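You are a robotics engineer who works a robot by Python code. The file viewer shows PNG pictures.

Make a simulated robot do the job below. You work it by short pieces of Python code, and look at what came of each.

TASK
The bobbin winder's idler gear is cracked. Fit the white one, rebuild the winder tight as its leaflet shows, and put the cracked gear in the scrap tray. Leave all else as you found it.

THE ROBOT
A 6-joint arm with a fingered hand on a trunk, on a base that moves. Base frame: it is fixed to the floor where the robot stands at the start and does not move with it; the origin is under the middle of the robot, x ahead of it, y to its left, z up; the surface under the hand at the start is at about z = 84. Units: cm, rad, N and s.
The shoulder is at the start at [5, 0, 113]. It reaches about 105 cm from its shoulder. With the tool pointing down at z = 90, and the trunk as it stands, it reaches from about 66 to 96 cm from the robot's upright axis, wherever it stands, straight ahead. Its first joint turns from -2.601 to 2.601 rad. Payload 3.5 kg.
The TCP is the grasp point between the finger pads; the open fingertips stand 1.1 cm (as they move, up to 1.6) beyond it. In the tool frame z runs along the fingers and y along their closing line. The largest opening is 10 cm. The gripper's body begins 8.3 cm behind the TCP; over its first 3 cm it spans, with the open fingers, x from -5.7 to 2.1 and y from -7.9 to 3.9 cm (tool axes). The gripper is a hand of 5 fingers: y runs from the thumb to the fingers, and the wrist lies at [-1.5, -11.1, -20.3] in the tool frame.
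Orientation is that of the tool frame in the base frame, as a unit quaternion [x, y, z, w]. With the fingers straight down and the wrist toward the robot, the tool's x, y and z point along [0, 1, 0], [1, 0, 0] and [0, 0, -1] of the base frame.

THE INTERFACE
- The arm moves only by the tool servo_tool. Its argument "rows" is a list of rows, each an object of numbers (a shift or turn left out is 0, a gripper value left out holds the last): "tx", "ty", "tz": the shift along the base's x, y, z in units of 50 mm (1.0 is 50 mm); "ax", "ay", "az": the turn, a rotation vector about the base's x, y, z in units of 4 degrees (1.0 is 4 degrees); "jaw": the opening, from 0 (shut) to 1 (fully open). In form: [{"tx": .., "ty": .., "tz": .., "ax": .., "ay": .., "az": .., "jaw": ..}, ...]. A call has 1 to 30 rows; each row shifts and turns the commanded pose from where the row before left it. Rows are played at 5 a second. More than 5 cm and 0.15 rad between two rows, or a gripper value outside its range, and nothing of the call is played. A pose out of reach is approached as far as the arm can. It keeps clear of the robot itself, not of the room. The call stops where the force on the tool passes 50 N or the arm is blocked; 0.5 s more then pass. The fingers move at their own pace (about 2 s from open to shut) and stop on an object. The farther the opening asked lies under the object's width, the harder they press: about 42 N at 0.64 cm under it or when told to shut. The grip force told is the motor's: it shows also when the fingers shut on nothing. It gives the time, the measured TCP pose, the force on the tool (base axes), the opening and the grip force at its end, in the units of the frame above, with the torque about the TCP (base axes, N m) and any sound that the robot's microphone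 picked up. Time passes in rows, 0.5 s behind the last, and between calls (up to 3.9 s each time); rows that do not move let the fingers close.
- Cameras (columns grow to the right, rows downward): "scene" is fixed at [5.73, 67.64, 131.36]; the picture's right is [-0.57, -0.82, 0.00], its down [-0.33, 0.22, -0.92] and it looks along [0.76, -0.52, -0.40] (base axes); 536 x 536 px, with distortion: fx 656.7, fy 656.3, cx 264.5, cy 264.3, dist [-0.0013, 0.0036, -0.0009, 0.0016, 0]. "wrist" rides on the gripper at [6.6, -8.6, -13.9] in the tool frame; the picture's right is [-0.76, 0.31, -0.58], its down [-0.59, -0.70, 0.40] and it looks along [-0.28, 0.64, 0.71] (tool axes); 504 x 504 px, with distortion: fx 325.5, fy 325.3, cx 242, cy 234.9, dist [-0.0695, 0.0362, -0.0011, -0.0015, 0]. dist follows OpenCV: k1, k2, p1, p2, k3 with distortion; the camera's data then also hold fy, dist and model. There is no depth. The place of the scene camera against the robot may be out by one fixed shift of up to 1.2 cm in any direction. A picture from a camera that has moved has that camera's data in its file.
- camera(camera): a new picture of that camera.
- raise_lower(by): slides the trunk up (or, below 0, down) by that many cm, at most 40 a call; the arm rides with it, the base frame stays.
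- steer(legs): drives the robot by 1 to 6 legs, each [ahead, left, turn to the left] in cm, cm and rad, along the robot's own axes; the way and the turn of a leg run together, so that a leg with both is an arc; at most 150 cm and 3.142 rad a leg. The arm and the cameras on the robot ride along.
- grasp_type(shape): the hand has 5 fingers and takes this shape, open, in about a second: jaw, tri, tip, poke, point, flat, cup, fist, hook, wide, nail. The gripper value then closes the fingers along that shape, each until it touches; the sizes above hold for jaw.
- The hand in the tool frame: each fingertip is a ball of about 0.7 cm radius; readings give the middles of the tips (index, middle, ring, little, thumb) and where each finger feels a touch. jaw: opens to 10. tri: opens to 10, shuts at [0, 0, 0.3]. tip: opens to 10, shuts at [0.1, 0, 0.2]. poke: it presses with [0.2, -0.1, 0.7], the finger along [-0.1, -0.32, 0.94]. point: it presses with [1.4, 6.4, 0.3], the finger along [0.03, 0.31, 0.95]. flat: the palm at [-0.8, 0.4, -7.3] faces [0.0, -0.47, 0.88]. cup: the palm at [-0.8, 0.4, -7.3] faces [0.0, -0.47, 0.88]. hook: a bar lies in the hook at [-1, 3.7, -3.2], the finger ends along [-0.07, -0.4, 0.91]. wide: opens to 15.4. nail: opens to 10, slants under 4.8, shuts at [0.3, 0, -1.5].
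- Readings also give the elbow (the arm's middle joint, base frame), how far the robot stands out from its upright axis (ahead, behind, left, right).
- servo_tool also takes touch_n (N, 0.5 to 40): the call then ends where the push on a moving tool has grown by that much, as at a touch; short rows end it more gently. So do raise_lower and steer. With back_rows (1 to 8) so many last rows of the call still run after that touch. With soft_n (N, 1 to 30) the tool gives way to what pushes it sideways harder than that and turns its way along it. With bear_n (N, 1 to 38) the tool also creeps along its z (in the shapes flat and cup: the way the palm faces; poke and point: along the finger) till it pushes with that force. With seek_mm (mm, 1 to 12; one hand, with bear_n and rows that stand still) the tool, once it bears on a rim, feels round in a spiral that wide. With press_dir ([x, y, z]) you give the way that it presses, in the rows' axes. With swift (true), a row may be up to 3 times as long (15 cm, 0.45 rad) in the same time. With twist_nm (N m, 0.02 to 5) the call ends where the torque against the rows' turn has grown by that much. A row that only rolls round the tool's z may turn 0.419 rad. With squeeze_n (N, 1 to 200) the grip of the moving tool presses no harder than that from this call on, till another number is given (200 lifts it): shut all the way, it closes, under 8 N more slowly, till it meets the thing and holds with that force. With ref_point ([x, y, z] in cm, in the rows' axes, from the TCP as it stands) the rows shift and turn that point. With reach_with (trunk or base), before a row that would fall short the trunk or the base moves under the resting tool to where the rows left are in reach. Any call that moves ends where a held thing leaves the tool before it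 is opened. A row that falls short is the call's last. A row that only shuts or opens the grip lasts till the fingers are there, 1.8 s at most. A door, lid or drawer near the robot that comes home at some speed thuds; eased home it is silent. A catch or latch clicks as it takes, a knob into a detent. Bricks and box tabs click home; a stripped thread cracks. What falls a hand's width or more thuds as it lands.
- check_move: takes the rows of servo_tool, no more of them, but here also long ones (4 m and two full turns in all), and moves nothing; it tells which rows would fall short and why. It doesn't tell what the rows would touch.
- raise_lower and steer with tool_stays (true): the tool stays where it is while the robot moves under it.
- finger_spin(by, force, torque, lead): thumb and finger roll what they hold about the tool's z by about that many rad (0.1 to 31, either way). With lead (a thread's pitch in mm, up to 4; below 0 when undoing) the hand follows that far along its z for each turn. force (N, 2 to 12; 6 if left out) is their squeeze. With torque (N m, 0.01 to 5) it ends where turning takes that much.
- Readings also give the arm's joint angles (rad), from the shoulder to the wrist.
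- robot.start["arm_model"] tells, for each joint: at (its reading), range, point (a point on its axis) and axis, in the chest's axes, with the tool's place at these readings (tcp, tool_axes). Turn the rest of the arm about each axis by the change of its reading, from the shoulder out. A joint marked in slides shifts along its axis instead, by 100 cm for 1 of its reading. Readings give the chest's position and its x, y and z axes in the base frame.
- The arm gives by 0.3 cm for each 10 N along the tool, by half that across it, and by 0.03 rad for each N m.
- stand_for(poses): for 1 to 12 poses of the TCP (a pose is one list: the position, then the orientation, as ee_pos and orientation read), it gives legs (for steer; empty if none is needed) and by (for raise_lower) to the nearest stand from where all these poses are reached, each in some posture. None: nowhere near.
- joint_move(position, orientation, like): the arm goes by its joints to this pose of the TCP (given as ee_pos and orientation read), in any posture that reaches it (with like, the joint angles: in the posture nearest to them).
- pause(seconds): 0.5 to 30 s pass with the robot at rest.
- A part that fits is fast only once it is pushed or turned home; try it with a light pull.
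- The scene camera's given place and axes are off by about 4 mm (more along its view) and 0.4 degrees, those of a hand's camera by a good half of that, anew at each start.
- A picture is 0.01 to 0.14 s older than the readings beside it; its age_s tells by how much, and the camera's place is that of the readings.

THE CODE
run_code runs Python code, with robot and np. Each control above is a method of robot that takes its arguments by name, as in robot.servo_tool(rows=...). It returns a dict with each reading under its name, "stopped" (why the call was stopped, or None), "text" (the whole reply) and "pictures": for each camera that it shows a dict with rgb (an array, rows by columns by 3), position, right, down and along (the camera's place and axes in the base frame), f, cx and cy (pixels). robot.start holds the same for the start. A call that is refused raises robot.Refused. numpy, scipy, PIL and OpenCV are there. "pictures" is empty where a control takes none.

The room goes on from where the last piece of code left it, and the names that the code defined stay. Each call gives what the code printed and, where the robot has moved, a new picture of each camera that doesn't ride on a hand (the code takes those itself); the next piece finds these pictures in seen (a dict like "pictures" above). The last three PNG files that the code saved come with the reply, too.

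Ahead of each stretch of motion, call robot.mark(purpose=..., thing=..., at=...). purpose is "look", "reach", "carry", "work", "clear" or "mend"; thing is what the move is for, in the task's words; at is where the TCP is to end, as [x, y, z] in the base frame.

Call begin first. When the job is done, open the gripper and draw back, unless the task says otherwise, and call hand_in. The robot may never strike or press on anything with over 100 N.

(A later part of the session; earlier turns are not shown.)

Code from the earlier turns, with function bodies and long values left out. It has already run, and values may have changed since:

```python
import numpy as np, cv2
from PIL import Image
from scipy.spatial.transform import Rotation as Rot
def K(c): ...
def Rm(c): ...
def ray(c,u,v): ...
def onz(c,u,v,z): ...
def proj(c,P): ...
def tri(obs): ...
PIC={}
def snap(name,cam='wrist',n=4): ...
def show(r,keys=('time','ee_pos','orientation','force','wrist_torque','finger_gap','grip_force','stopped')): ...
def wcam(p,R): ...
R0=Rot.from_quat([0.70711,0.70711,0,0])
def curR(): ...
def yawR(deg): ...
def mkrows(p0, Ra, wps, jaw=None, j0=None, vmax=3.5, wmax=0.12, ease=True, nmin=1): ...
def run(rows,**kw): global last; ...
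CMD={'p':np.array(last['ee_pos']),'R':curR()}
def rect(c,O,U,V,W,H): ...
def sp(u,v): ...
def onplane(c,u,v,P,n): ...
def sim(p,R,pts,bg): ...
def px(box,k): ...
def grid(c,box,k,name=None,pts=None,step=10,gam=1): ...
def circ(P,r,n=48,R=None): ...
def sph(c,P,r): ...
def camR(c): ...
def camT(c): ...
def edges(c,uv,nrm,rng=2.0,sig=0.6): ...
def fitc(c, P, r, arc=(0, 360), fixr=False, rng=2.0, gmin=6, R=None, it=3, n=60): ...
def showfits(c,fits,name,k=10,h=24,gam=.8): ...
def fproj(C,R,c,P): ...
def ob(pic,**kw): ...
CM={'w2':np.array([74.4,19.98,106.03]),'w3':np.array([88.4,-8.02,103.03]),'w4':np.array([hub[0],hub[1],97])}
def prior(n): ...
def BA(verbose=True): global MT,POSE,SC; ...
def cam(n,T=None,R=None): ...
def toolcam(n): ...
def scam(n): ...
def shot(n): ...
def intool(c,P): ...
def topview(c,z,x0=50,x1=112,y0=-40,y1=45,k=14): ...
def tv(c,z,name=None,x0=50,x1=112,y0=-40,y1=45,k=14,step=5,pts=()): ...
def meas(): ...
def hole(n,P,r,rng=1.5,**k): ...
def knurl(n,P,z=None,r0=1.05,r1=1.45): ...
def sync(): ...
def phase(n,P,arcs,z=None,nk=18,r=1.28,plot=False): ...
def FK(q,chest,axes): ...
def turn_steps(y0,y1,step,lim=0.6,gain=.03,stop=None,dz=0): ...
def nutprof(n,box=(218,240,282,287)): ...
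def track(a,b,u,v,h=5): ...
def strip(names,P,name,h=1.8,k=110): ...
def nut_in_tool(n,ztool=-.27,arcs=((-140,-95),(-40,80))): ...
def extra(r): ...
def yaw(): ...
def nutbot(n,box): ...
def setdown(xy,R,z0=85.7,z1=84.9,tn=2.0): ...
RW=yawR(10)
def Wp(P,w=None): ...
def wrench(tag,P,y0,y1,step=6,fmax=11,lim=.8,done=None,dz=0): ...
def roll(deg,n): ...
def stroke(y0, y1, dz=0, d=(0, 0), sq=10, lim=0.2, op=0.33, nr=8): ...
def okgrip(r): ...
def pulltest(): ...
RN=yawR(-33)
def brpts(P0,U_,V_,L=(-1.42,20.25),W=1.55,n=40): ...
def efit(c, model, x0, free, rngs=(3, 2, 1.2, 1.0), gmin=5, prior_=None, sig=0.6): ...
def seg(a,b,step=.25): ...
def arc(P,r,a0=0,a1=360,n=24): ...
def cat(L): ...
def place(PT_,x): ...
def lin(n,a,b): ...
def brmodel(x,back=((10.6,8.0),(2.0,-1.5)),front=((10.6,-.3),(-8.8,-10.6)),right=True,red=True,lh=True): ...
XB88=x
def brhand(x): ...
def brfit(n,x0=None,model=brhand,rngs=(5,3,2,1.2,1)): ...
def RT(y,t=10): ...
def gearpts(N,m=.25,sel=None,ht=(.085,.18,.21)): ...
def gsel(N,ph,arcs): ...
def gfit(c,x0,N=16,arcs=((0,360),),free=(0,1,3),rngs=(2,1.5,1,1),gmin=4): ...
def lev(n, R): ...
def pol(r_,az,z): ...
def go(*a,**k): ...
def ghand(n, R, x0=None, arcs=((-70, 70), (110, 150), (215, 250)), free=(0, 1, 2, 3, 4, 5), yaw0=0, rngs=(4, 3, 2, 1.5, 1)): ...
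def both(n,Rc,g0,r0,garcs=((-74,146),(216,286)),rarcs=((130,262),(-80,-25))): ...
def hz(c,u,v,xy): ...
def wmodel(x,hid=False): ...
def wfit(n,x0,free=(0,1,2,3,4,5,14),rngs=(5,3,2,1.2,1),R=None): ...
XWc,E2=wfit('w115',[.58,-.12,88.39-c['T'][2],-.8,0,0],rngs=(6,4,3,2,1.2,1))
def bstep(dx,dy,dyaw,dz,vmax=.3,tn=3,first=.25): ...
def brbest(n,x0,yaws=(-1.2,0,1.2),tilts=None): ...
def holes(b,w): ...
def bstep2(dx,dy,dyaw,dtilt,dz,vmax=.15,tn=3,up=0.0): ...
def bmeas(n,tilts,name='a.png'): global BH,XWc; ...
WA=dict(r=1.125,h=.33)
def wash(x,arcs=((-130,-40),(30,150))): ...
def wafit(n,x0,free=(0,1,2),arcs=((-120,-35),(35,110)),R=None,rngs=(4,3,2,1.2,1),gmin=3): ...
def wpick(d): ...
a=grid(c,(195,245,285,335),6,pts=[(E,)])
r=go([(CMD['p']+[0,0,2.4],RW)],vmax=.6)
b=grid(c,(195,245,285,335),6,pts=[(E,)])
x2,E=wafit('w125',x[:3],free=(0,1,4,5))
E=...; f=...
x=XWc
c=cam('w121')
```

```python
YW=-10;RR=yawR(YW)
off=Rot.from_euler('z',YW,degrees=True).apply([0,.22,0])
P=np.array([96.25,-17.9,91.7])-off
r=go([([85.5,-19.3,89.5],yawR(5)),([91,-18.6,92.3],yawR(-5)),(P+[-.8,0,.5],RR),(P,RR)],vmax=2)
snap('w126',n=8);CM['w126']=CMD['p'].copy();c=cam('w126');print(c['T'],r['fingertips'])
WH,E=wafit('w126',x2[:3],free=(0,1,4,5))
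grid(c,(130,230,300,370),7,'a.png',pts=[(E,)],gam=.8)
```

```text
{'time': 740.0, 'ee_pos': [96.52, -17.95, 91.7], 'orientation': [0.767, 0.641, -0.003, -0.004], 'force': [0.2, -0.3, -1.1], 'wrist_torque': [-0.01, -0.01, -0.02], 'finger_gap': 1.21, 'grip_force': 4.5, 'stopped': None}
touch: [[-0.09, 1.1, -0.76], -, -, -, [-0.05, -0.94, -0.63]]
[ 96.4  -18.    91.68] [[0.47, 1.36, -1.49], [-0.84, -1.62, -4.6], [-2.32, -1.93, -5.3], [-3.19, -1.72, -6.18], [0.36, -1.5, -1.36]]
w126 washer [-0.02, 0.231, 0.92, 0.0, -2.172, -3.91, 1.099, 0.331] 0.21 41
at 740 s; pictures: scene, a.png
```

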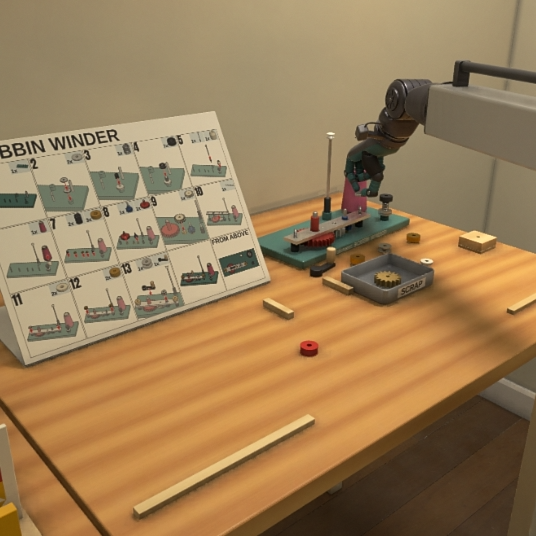

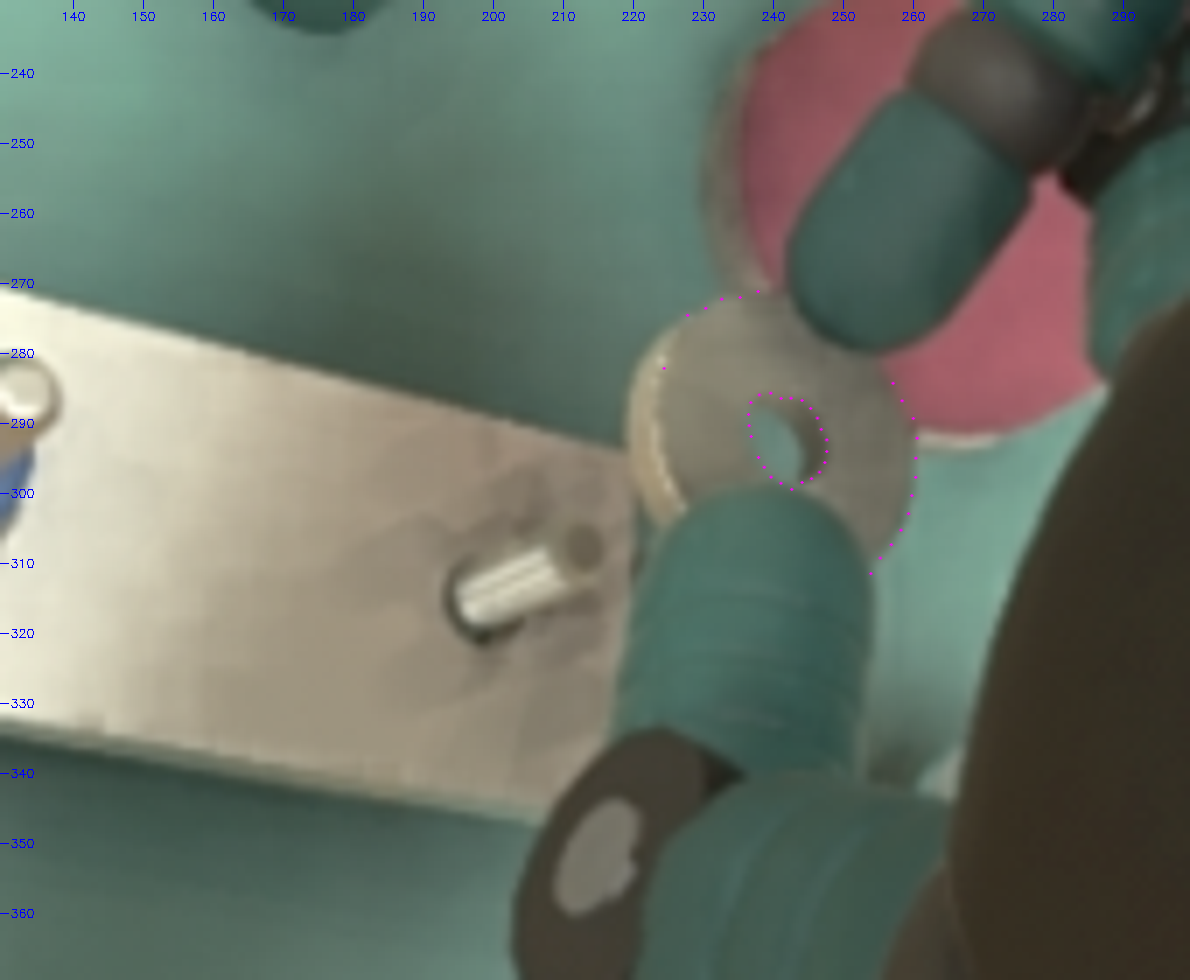

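```python
def brend(x,side=-1,back=(1,10.6),front=(1,10.6),end=(-1.4,1.4),idl=True,hole=None):
    W,Lh,yi,yr,rr,ys,rs,ri=x[6:14];L=[lin(int(abs(back[1]-back[0])*4)+2,[W,side*back[0],0],[W,side*back[1],0]),lin(int(abs(front[1]-front[0])*4)+2,[-W,side*front[0],0],[-W,side*front[1],0])]
    if end: L.append(lin(12,[end[0],side*Lh,0],[end[1],side*Lh,0]))
    if idl: L.append(arc([0,yi,0],ri))
    if hole: L.append(arc([0,side*ys,0],rs,hole[0],hole[1],12))
    return place(cat(L),x)
BC=np.array([94.56,-8.58,88.39])
def bfit(n,free=(0,1,2,3),rngs=(7,5,3,2,1.2,1),R=None,x0=None,**kw):
    c=cam(n);R=Rot.from_quat(PIC[n]['q']) if R is None else R
    # level frame at the TCP, turned with the hand's yaw
    yw=np.degrees((R*R0.inv()).as_rotvec()[2]);Rz=Rot.from_euler('z',-yw,degrees=True)
    cc=cam(n,np.zeros(3),Rz*R);y=XB88.copy();y[:6]=np.r_[Rz.apply(BC-c['T']),10.3-yw,0,0] if x0 is None else x0[:6]
    x,E,e,m=efit(cc,lambda x:brend(x,**kw),y,list(free),rngs=rngs,gmin=4);print(n,'bridge',np.round(x[:6],2).tolist(),round(e,2),m);return x,E,cc
def bp(x,P): return place((np.array([P],float),np.zeros((1,3))),x)[0][0]
xb,E,cc=bfit('w69',back=(1,9.5),front=(1,9.5),end=(.6,1.4))
y=np.r_[bp(xb,[0,-9.55,.35]),0,0,0,1.1,.33]
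xw,E2,e,m=efit(cc,lambda x:place(cat([arc([0,0,0],x[6],-30,75,20),arc([0,0,0],x[6],120,170,1+8)]),x),y,[0,1,6],rngs=(3,2,1.2,1),gmin=2,sig=.5);print(np.round(xw,3),e,m,bp(xb,[0,-9.55,0]))
grid(cc,(170,275,250,345),12,'a.png',pts=[(E,),(E2,(0,0,255))])
for n in ['w124','w125','w126','w84','w85']: wafit(n,[0,.25,.95] if n>'w1' and len(n)==4 else [.05,.5,1.0],free=(0,1,2))
xb,E,cc=bfit('w126',back=(1,10.6),front=(1,10),end=(-.2,.2),hole=(90,230))
grid(cc,(20,230,300,370),4,'b.png',pts=[(E,)],gam=.8)
for h in (1.7,1.8,1.9): print(h,onz(cc,213,307.8,xb[2]+h),bp(xb,[0,-9.55,0]))
```

```text
w69 bridge [-4.7, 8.01, -3.42, 30.15, 0.0, 0.0] 0.13 103
[ 0.1  -0.26 -3.08  0.    0.    0.    1.12  0.33] 0.09330263705567729 29 [ 0.09 -0.25 -3.42]
w124 washer [-0.157, 0.345, 1.166, 0.0, 0.0, 0.0, 1.099, 0.331] 0.11 46
w125 washer [-0.186, 0.354, 1.184, 0.0, 0.0, 0.0, 1.099, 0.331] 0.21 46
w126 washer [-0.15, 0.319, 1.118, 0.0, 0.0, 0.0, 1.099, 0.331] 0.2 41
w84 washer [0.212, 0.394, 0.81, 0.0, 0.0, 0.0, 1.099, 0.331] 0.26 39
w85 washer [0.038, 0.506, 1.022, 0.0, 0.0, 0.0, 1.099, 0.331] 0.2 45
w126 bridge [-3.6, 9.15, -3.45, 20.37, 0.0, 0.0] 0.09 122
1.7 [-0.23  0.25 -1.75] [-0.28  0.19 -3.45]
1.8 [-0.28  0.29 -1.65] [-0.28  0.19 -3.45]
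1.9 [-0.34  0.33 -1.55] [-0.28  0.19 -3.45]
at 740 s; pictures: a.png, b.png
```

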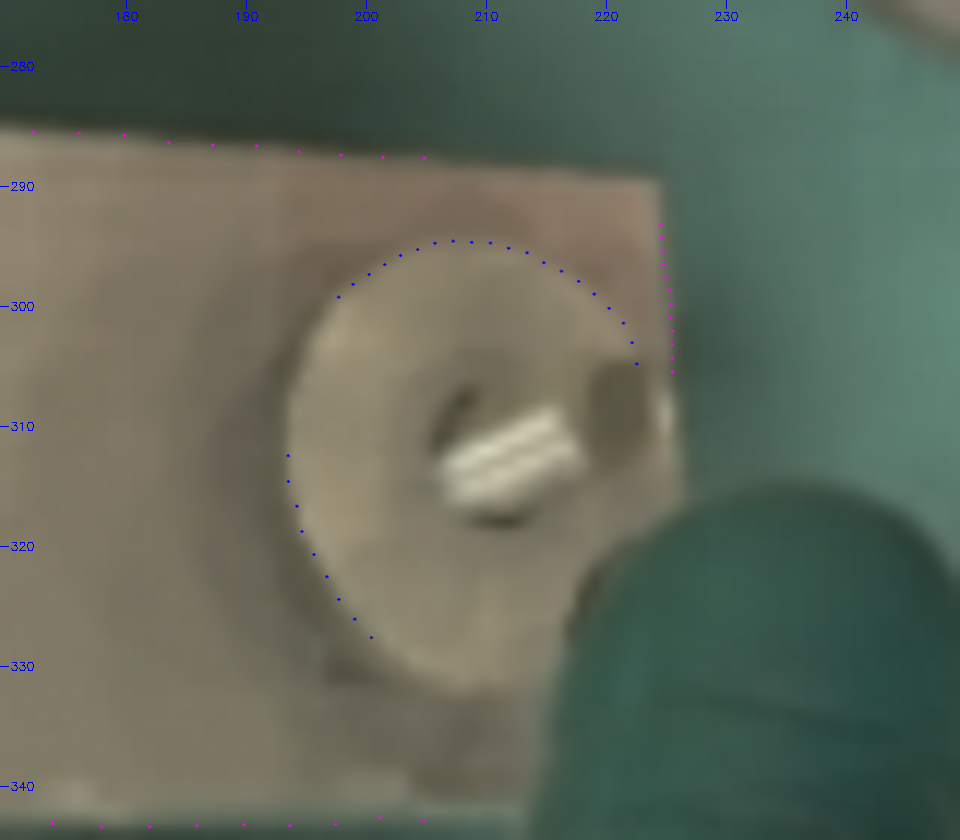

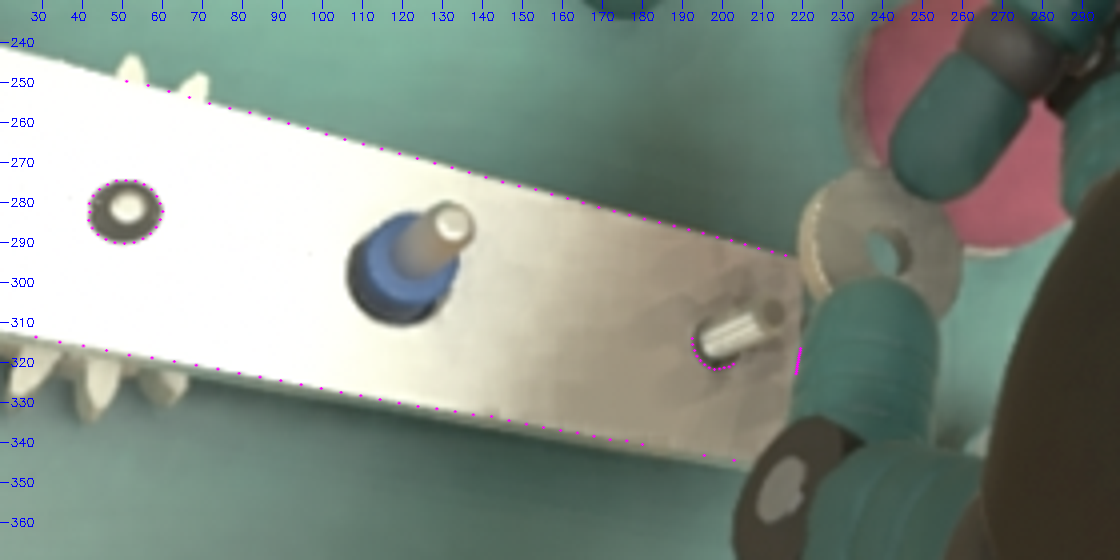

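```python
CP=cam('w126',np.zeros(3),R0)['position'];print(CP)
def sc(P,k=.99): return CP+(np.array(P)-CP)*k
Rb=Rot.from_euler('z',xb[3],degrees=True)
STR=Rb.inv().apply(onz(cc,213,307.8,xb[2]+1.77)-xb[:3]);print(STR)
def wmeas(n,ST,name='a.png',**kw):
    global WH,xb
    snap(n,n=8);CM[n]=CMD['p'].copy();c=cam(n)
    xb,E,cc=bfit(n,**kw);WH,E2=wafit(n,np.r_[WH[:2],1.06],free=(0,1,4,5))
    s=sc(bp(xb,ST));h=bp(WH,[0,0,-.35]);d=s-h;print(c['T'],'stud top',s,'bore bottom',h,'d',d)
    grid(cc,(190,255,275,340),11,name,pts=[(E,),(E2,),(proj(cc,circ(s,.22,16)),(0,0,255)),(proj(cc,circ(h,.33,24)),(255,0,0))],gam=.8);return d
def lv(d,yw): return Rot.from_euler('z',yw,degrees=True).apply(d)
r=go([(CMD['p']+lv([-.23,.06,-.9],YW),RR),(CMD['p']+lv([-.23,.06,-1.9],YW),RR)],vmax=.4,touch_n=2)
d=wmeas('w127',STR,back=(1,9.5),front=(1,9.5),end=None,hole=(90,230))
```

```text
[-8.48  6.53 13.66]
[ 0.04 -9.48  1.77]
{'time': 741.5, 'ee_pos': [96.23, -17.89, 89.84], 'orientation': [0.767, 0.642, -0.001, -0.003], 'force': [0.1, 0.2, -0.4], 'wrist_torque': [-0.01, -0.01, 0.02], 'finger_gap': 1.21, 'grip_force': 5.6, 'stopped': None}
touch: [[-0.11, 1.21, -0.79], -, -, -, [-0.01, -1.02, -0.66]]
w127 bridge [-3.32, 9.05, -1.6, 20.36, 0.0, 0.0] 0.1 107
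w127 washer [-0.104, 0.311, 1.06, 0.0, 1.061, -5.535, 1.099, 0.331] 0.18 43
[ 96.13 -17.93  89.82] stud top [-0.07  0.24  0.3 ] bore bottom [-0.11  0.28  0.71] d [ 0.04 -0.04 -0.41]
at 742 s; pictures: scene, a.png
```

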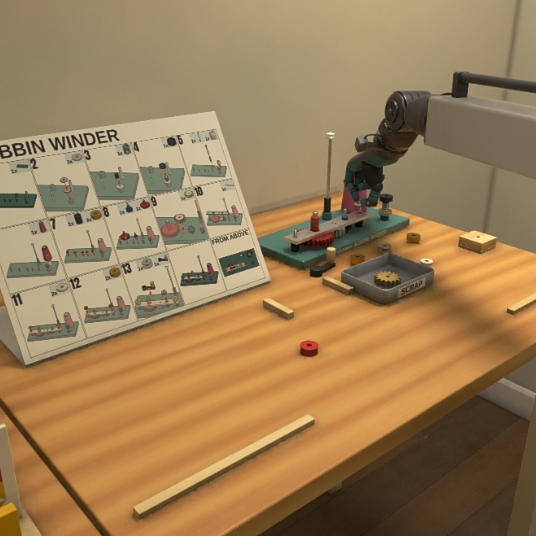

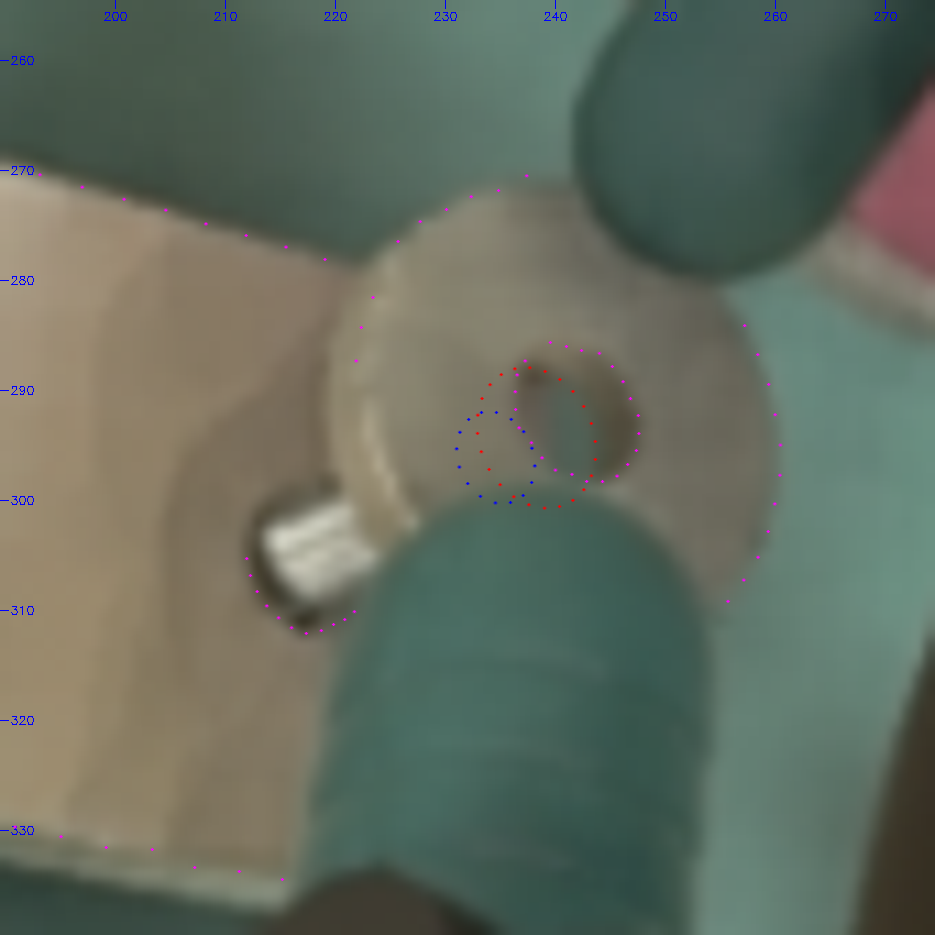

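```python
r=go([(CMD['p']+lv([.03,-.03,-.2],YW),RR),(CMD['p']+lv([.03,-.03,-1.2],YW),RR)],vmax=.1,ease=False,touch_n=1.6)
d=wmeas('w128',STR,back=(1,8.5),front=(1,8.5),end=None,hole=None)
```

```text
{'time': 743.5, 'ee_pos': [95.97, -17.75, 89.33], 'orientation': [0.767, 0.642, -0.002, -0.004], 'force': [0.7, -1.7, -0.9], 'wrist_torque': [0.03, 0.02, -0.01], 'finger_gap': 1.23, 'grip_force': 4.9, 'stopped': "stopped in row 7: the force on the tool changed by as much as was asked; the commanded pose now lies on the row's line, as far along as the tool got"}
touch: [[-0.04, 1.18, -0.76], -, -, -, [-0.12, -0.84, -0.73]]
w128 bridge [-3.22, 9.02, -1.02, 20.34, 0.0, 0.0] 0.09 87
w128 washer [-0.059, 0.311, 1.06, 0.0, 3.844, -7.608, 1.099, 0.331] 0.2 44
[ 96.04 -17.88  89.3 ] stud top [0.03 0.21 0.88] bore bottom [-0.08  0.27  0.71] d [ 0.11 -0.05  0.17]
at 744 s; pictures: scene, a.png
```

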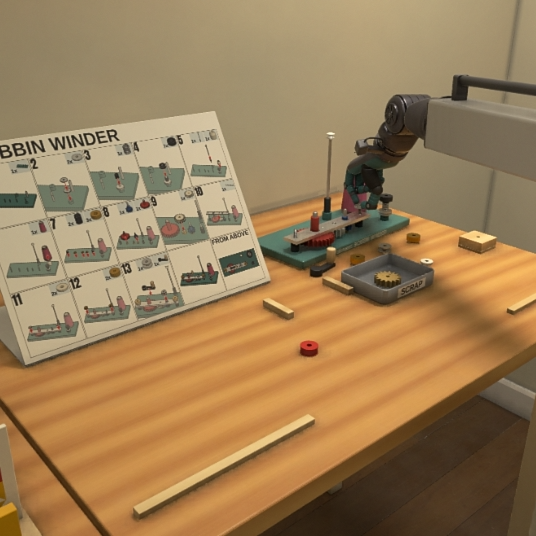

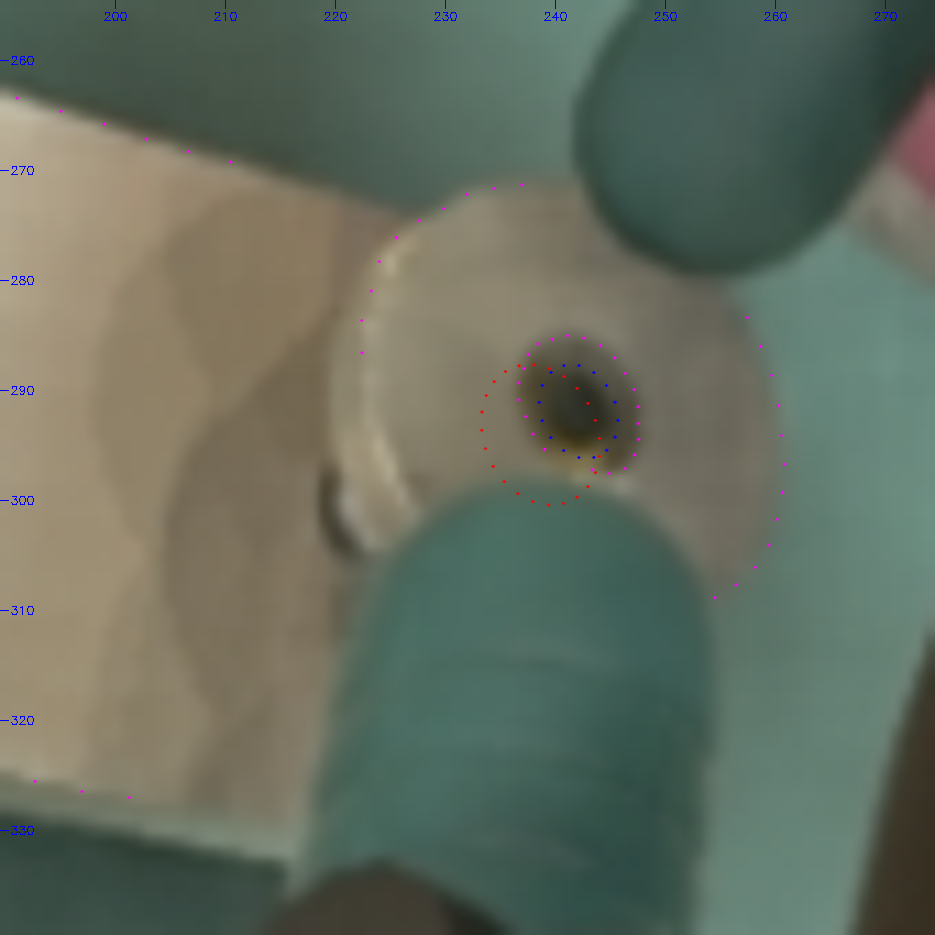

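```python
r=go([(CMD['p']+lv([.06,-.05,-.2],YW),RR),(CMD['p']+lv([.06,-.05,-1.35],YW),RR)],vmax=.17,ease=False,touch_n=2.6)
snap('w129');c=cam('w129');a=grid(c,(195,250,285,340),6,gam=.8);print(CMD['p'])
if CMD['p'][2]<88.6:
    robot.mark(purpose='clear',thing='right washer',at=[95.5,-18,92])
    r=run([{'jaw':.27},{},{}]);show(r);print(r.get('touch'))
    r=go([(CMD['p']+[0,0,2.6],RR),([95.5,-18,92],RR)],vmax=1.2)
    c=shot('w130');b=grid(c,(165,260,255,350),6,gam=.8);a=np.hstack([a,b])
Image.fromarray(a).save('a.png')
```

```text
{'time': 745.7, 'ee_pos': [96.23, -18.03, 88.09], 'orientation': [0.766, 0.642, -0.001, -0.003], 'force': [-0.9, 2.1, 0.4], 'wrist_torque': [0.0, -0.03, 0.01], 'finger_gap': 1.23, 'grip_force': 5.3, 'stopped': None}
touch: [[-0.06, 1.06, -0.75], -, -, -, [0.04, -1.0, -0.65]]
[ 96.07 -18.11  87.95]
{'time': 747.3, 'ee_pos': [96.26, -18.08, 88.08], 'orientation': [0.766, 0.642, -0.001, -0.003], 'force': [0.5, 0.7, 0.7], 'wrist_torque': [0.0, 0.0, -0.01], 'finger_gap': 2.67, 'grip_force': 0.1, 'stopped': None}
None
{'time': 748.6, 'ee_pos': [95.72, -17.81, 92.25], 'orientation': [0.766, 0.642, -0.001, -0.003], 'force': [-0.1, -1.0, -0.2], 'wrist_torque': [0.01, 0.0, 0.0], 'finger_gap': 2.67, 'grip_force': 0.1, 'stopped': None}
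w130 cmd [ 95.5 -18.   92. ] cam [ 95.76 -17.75  92.2 ] tcp [ 95.72 -17.81  92.25] tips [0.35, 2.09, -1.36] [0.32, -2.22, -1.46]
at 749 s; pictures: scene, a.png
```

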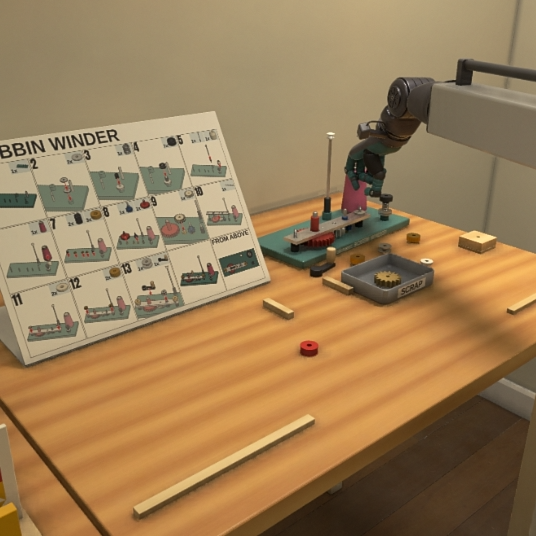

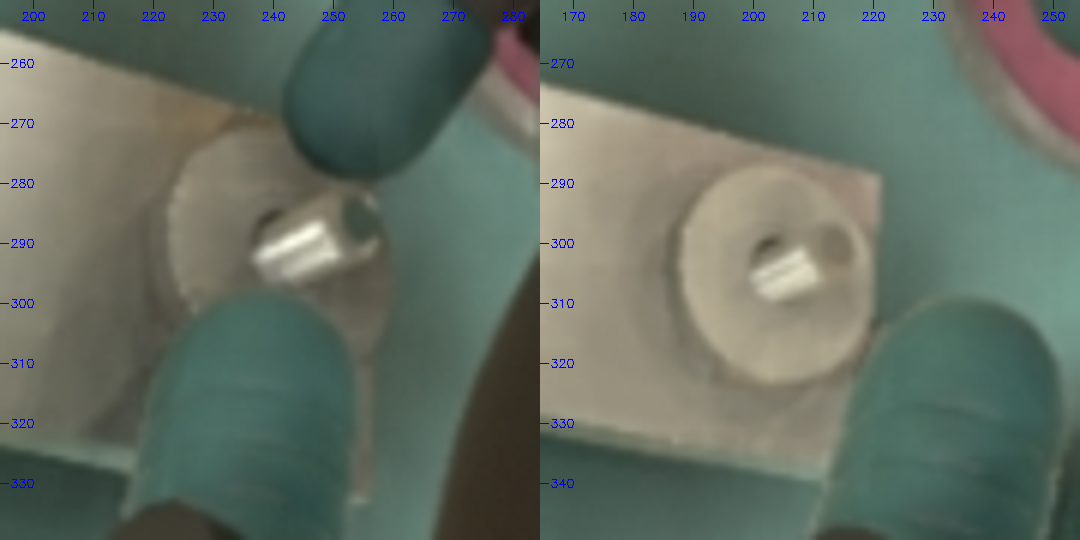

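```python
robot.mark(purpose='reach',thing='left washer',at=[78.4,-18.4,83.5])
r=go([([88,-18.2,92],yawR(0)),([80,-18.4,89],RW),([78.35,-18.4,85.2],RW)],jaw=.29,vmax=2.5)
c=shot('w131');x,E=wafit('w131',[0,.28,84.57-c['T'][2]],arcs=((-130,70),),rngs=(6,4,3,2,1.2,1));a=grid(c,(180,255,270,345),6,pts=[(E,)])
d=np.r_[x[:2]-[0,.28],0];print(d)
if np.linalg.norm(d)<.5:
    r=wpick(lv(d*.8,10))
    c=shot('w132');x,E=wafit('w132',[-.1,.3,1.06],free=(0,1,2))
    robot.mark(purpose='carry',thing='left washer',at=[92.9,.5,88.0])
    r=go([(CMD['p']+[0,0,2.4],RW)],vmax=.6);print(r['fingertips'])
    c=shot('w133');WH,E=wafit('w133',x[:3],free=(0,1,4,5));b=grid(c,(195,245,285,335),6,pts=[(E,)]);a=np.hstack([a,b])
Image.fromarray(a).save('a.png')
```

```text
{'time': 751.1, 'ee_pos': [78.72, -18.37, 85.11], 'orientation': [0.644, 0.765, -0.001, -0.001], 'force': [0.1, -0.2, 0.6], 'wrist_torque': [0.0, 0.02, -0.06], 'finger_gap': 2.89, 'grip_force': 0.1, 'stopped': None}
w131 cmd [ 78.35 -18.4   85.2 ] cam [ 78.65 -18.45  85.21] tcp [ 78.72 -18.37  85.11] tips [0.16, 2.24, -1.28] [0.3, -2.32, -1.49]
w131 washer [-0.221, 0.264, -0.718, 0.0, 0.0, 0.0, 1.099, 0.331] 0.09 47
[-0.22 -0.02  0.  ]
{'time': 755.2, 'ee_pos': [78.44, -18.34, 83.49], 'orientation': [0.644, 0.765, -0.001, -0.001], 'force': [-0.9, 0.4, 0.1], 'wrist_torque': [0.02, 0.01, 0.04], 'finger_gap': 2.91, 'grip_force': 0.1, 'stopped': "stopped in row 12: the force on the tool changed by as much as was asked; the commanded pose now lies on the row's line, as far along as the tool got"}
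{'time': 757.2, 'ee_pos': [78.29, -18.32, 83.54], 'orientation': [0.644, 0.765, -0.001, -0.001], 'force': [-0.1, 0.3, 2.0], 'wrist_torque': [0.01, -0.04, 0.02], 'finger_gap': 1.19, 'grip_force': 4.8, 'stopped': None}
[[0.38, 1.33, -1.53], [-0.8, -1.57, -4.35], [-2.3, -1.9, -5.1], [-3.19, -1.73, -6.0], [0.26, -1.4, -1.47]] [[-0.11, 1.08, -0.77], None, None, None, [-0.01, -0.9, -0.76]] [-0.02, 0.07, 0.84]
w132 cmd [ 78.18 -18.44  83.47] cam [ 78.45 -18.28  83.5 ] tcp [ 78.29 -18.32  83.54] tips [0.38, 1.33, -1.53] [0.26, -1.4, -1.47]
w132 washer [-0.062, 0.331, 1.04, 0.0, 0.0, 0.0, 1.099, 0.331] 0.15 44
{'time': 758.8, 'ee_pos': [78.35, -18.49, 86.0], 'orientation': [0.644, 0.765, -0.001, 0.0], 'force': [-0.5, 0.3, 0.0], 'wrist_torque': [0.0, 0.01, 0.01], 'finger_gap': 1.19, 'grip_force': 5.0, 'stopped': None}
touch: [[-0.06, 1.04, -0.8], -, -, -, [-0.01, -0.87, -0.71]]
[[0.48, 1.36, -1.41], [-0.81, -1.52, -4.58], [-2.28, -1.87, -5.31], [-3.19, -1.73, -6.0], [0.26, -1.4, -1.47]]
w133 cmd [ 78.18 -18.44  85.87] cam [ 78.34 -18.4   85.95] tcp [ 78.35 -18.49  86.  ] tips [0.48, 1.36, -1.41] [0.26, -1.4, -1.47]
w133 washer [-0.077, 0.349, 1.04, 0.0, 2.007, -4.218, 1.099, 0.331] 0.19 41
at 759 s; pictures: scene, a.png
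```

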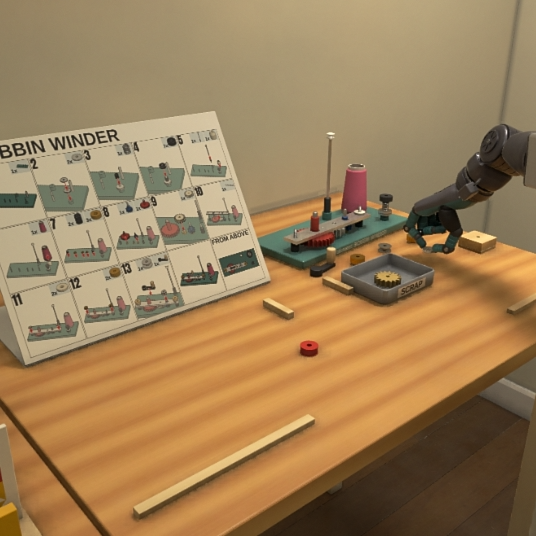

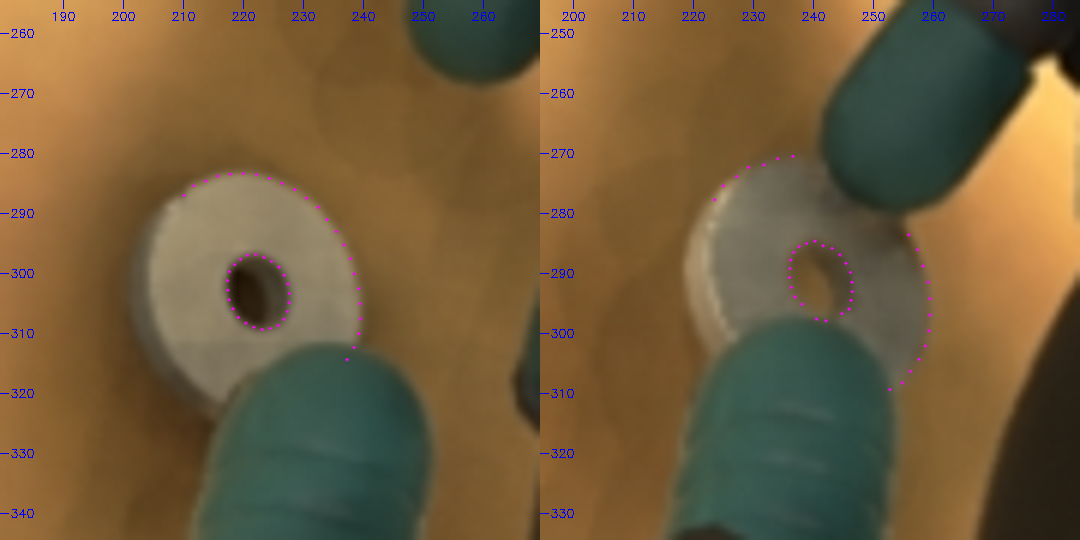

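```python
YW=40;RR=yawR(YW)
P=np.array([92.85,.8,91.7])-lv([-.07,.33,0],YW)
r=go([([80.5,-15.5,90],yawR(14)),([87,-5,93],yawR(28)),(P+[-1.2,0,.8],RR),(P,RR)],vmax=2.5)
snap('w134',n=8);CM['w134']=CMD['p'].copy();c=cam('w134');print(c['T'],r['fingertips'])
WH,E2=wafit('w134',WH[:3],free=(0,1,4,5))
def brleft(x,back=((10.6,8.6),),front=((10.6,8.2),(4.8,0)),end=(-1.4,1.4),idl=False,hole=(90,230),red=False):
    W,Lh,yi,yr,rr,ys,rs,ri=x[6:14];L=[lin(int(abs(a-b)*5)+2,[W,a,0],[W,b,0]) for a,b in back]+[lin(int(abs(a-b)*5)+2,[-W,a,0],[-W,b,0]) for a,b in front]
    if end: L.append(lin(14,[end[0],Lh,0],[end[1],Lh,0]))
    if idl: L.append(arc([0,yi,0],ri))
    if hole: L.append(arc([0,ys,0],rs,hole[0],hole[1],12))
    if red: L.append(arc([0,yr,0],rr,red[0],red[1],12))
    return place(cat(L),x)
grid(c,(130,220,400,504),4,'a.png',pts=[(E2,)],gam=.8)
```

```text
{'time': 761.6, 'ee_pos': [93.35, 0.59, 91.58], 'orientation': [0.424, 0.906, -0.004, -0.003], 'force': [-0.5, -0.1, -0.6], 'wrist_torque': [-0.01, -0.01, 0.02], 'finger_gap': 1.19, 'grip_force': 5.2, 'stopped': None}
touch: [[-0.11, 1.08, -0.71], -, -, -, [-0.15, -0.88, -0.74]]
[93.28  0.61 91.62] [[0.48, 1.36, -1.41], [-0.81, -1.52, -4.58], [-2.28, -1.87, -5.31], [-3.18, -1.71, -6.13], [0.17, -1.53, -1.43]]
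w134 washer [-0.082, 0.269, 1.04, 0.0, 1.589, -3.847, 1.099, 0.331] 0.2 38
at 762 s; pictures: scene, a.png
```

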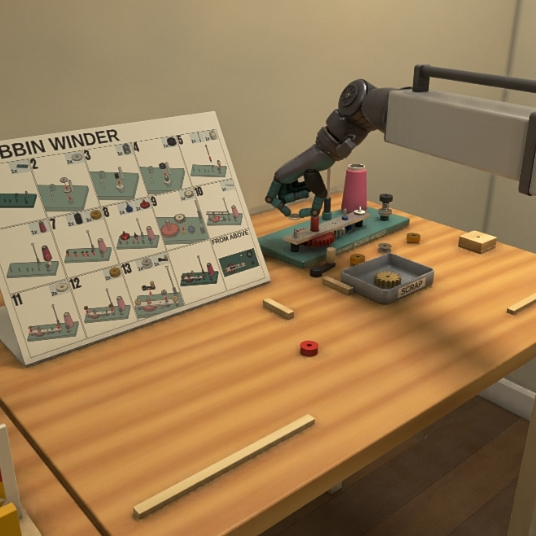

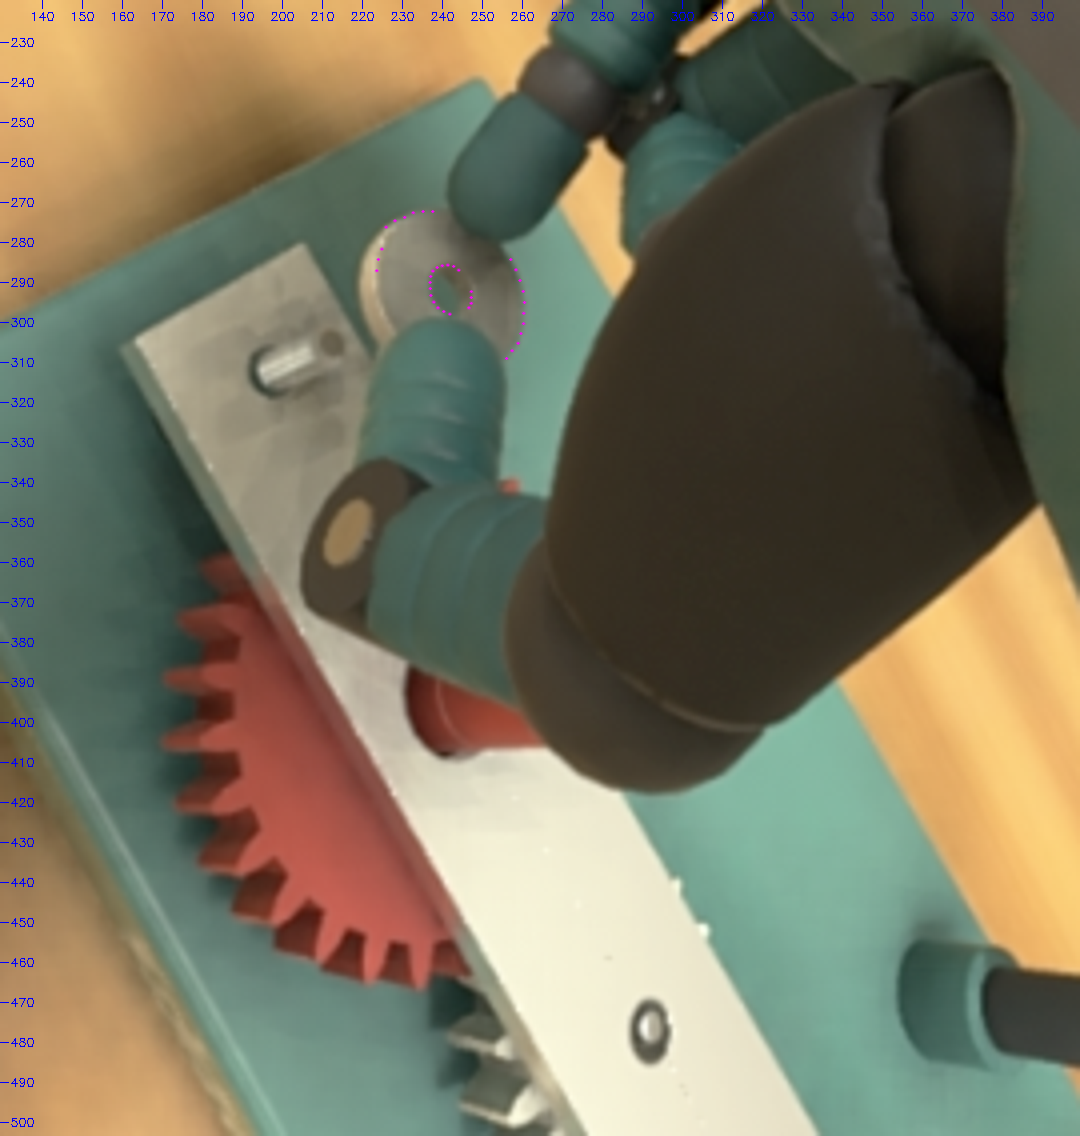

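```python
_brend=brend
def brend(x,left=False,**kw): return brleft(x,**kw) if left else _brend(x,**kw)
def sc(P,k=.982): return CP+(np.array(P)-CP)*k
LK=dict(left=True,back=((10.6,9),(.8,-2.5)),front=((10.6,8.2),(4.8,-2.5)),idl=True,hole=(100,230))
xb,E,cc=bfit('w134',**LK)
grid(cc,(130,220,400,504),4,'a.png',pts=[(E,)],gam=.8)
Rb=Rot.from_euler('z',xb[3],degrees=True);STL=Rb.inv().apply(onz(cc,212.7,305.3,xb[2]+1.77)-xb[:3]);print(STL)
d=sc(bp(xb,STL))-bp(WH,[0,0,-.35]);print(d)
if np.linalg.norm(d[:2])<.8 and abs(STL[0])<.2 and abs(STL[1]-9.55)<.2:
    dz=d[2]+.3
    r=go([(CMD['p']+lv([d[0],d[1],dz/2],YW),RR),(CMD['p']+lv([d[0],d[1],dz],YW),RR)],vmax=.4,touch_n=2)
    LK=dict(left=True,back=((.8,-2.5),),front=((10.6,8.6),(4.3,-2.5)),idl=True,hole=(120,230),end=(-1.4,.3))
    d=wmeas('w135',STL,'b.png',**LK)
```

```text
w134 bridge [-5.01, -7.84, -3.17, -29.56, 0.0, 0.0] 0.09 120
[0.   9.55 1.77]
[-0.35  0.33 -1.82]
{'time': 763.1, 'ee_pos': [92.78, 0.66, 90.18], 'orientation': [0.424, 0.906, -0.003, -0.003], 'force': [0.4, 0.4, 0.7], 'wrist_torque': [-0.01, 0.0, -0.03], 'finger_gap': 1.19, 'grip_force': 4.8, 'stopped': None}
touch: [[-0.11, 1.14, -0.72], -, -, -, [-0.2, -0.91, -0.7]]
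w135 bridge [-4.61, -8.25, -1.79, -29.55, 0.0, 0.0] 0.1 110
w135 washer [-0.105, 0.265, 1.06, 0.0, 0.076, -2.665, 1.099, 0.331] 0.19 41
[92.78  0.65 90.18] stud top [-0.05  0.16  0.23] bore bottom [-0.11  0.25  0.71] d [ 0.05 -0.08 -0.48]
at 763 s; pictures: scene, a.png, b.png
```

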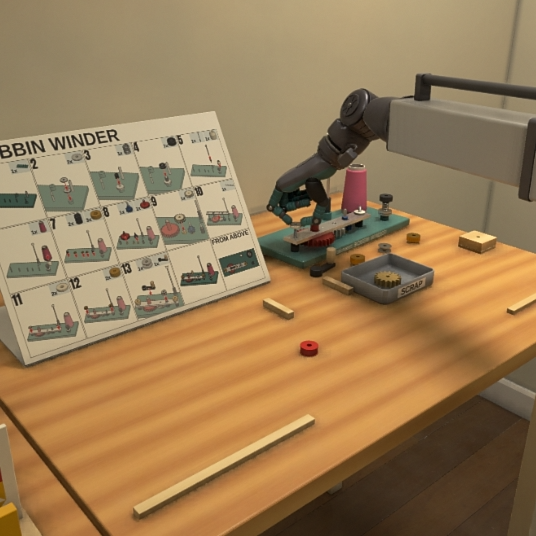

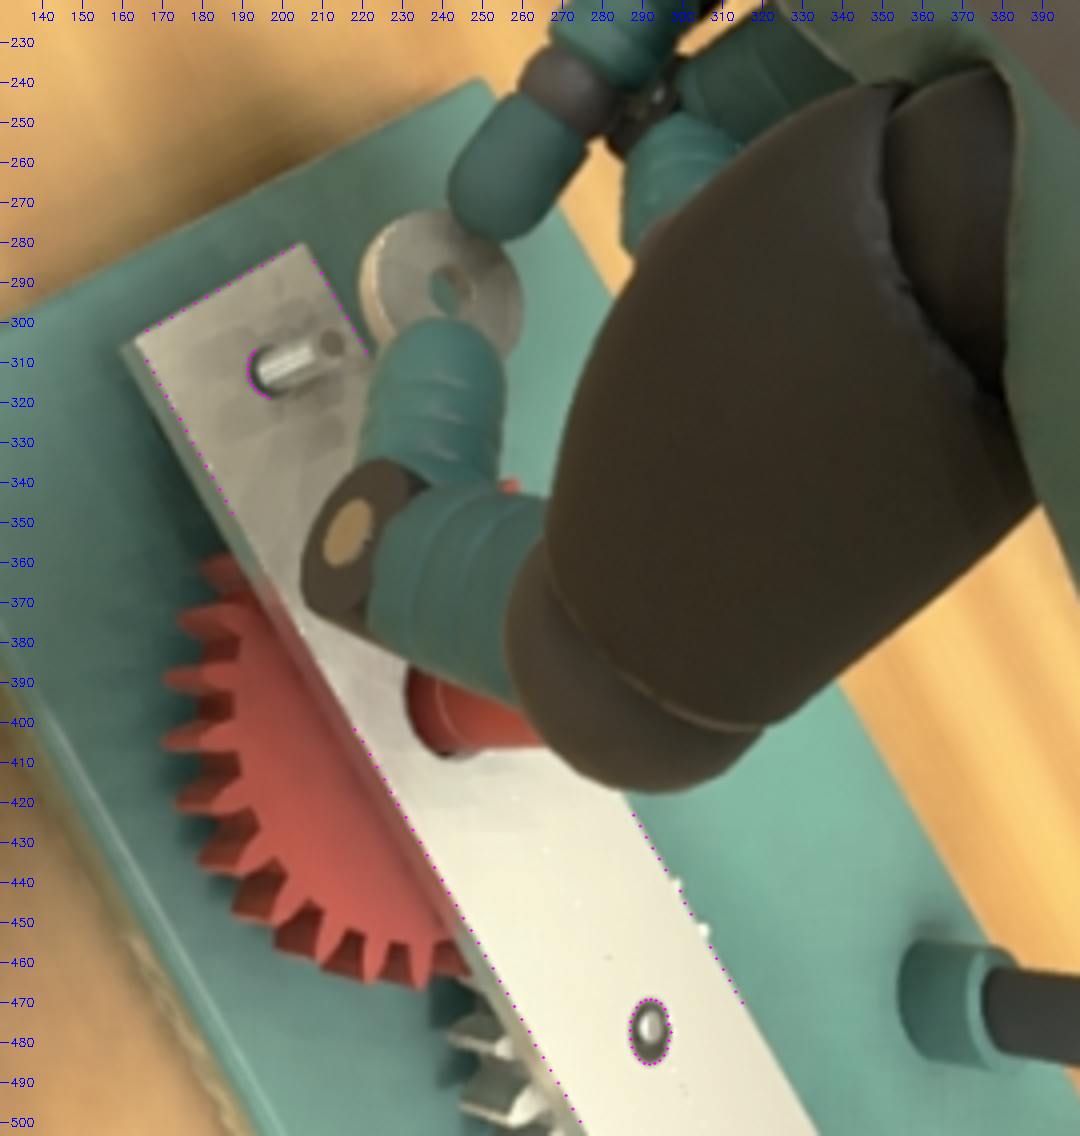

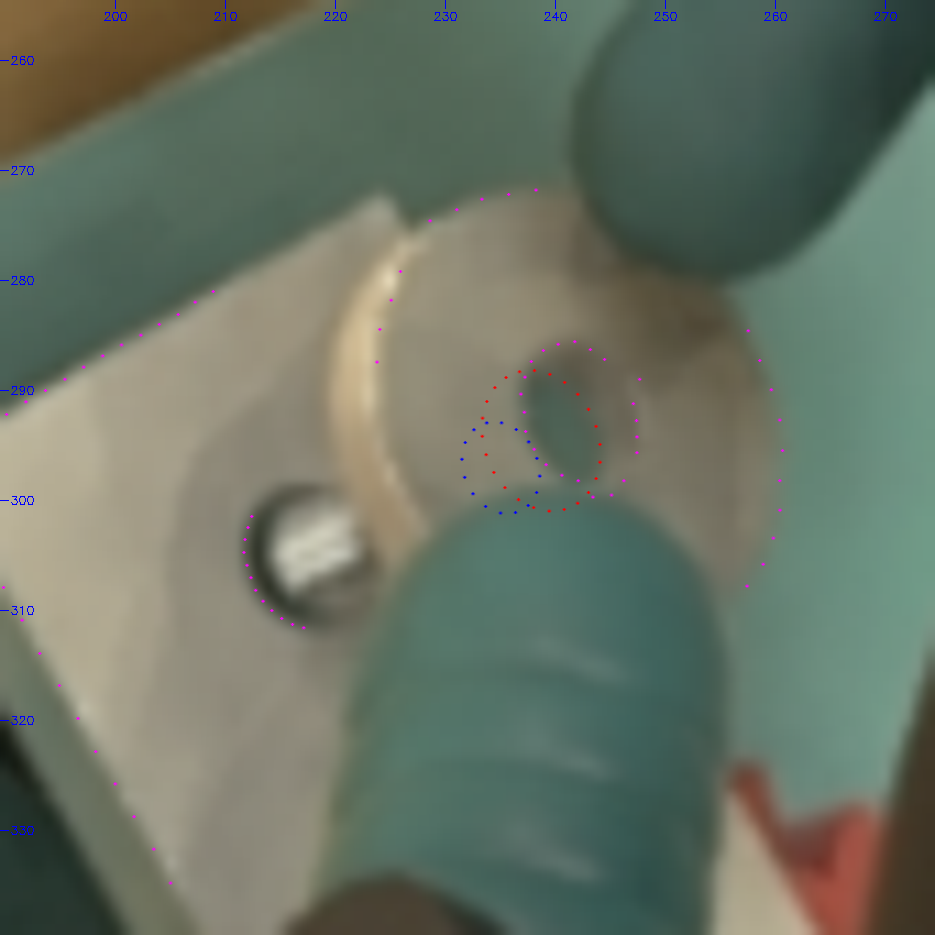

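```python
r=go([(CMD['p']+lv([.03,-.06,-.2],YW),RR),(CMD['p']+lv([.03,-.06,-1.1],YW),RR)],vmax=.1,ease=False,touch_n=2.0)
LK=dict(left=True,back=((.6,-2),),front=((10.6,8.6),(4.0,-2)),idl=True,hole=None,end=(-1.4,.3))
d=wmeas('w136',STL,**LK)
```

```text
{'time': 765.2, 'ee_pos': [92.76, 0.74, 89.49], 'orientation': [0.424, 0.906, -0.003, -0.003], 'force': [0.9, -0.8, 1.3], 'wrist_torque': [0.01, 0.0, 0.01], 'finger_gap': 1.19, 'grip_force': 5.2, 'stopped': "stopped in row 8: the force on the tool changed by as much as was asked; the commanded pose now lies on the row's line, as far along as the tool got"}
touch: [[-0.1, 1.04, -0.82], -, -, -, [0.01, -0.93, -0.76]]
w136 bridge [-4.71, -8.28, -1.17, -29.56, 0.0, 0.0] 0.01 92
w136 washer [-0.096, 0.365, 1.06, 0.0, 2.782, -10.506, 1.099, 0.331] 0.16 42
[92.81  0.69 89.55] stud top [-0.15  0.14  0.84] bore bottom [-0.11  0.3   0.72] d [-0.04 -0.16  0.12]
at 765 s; pictures: scene, a.png
```

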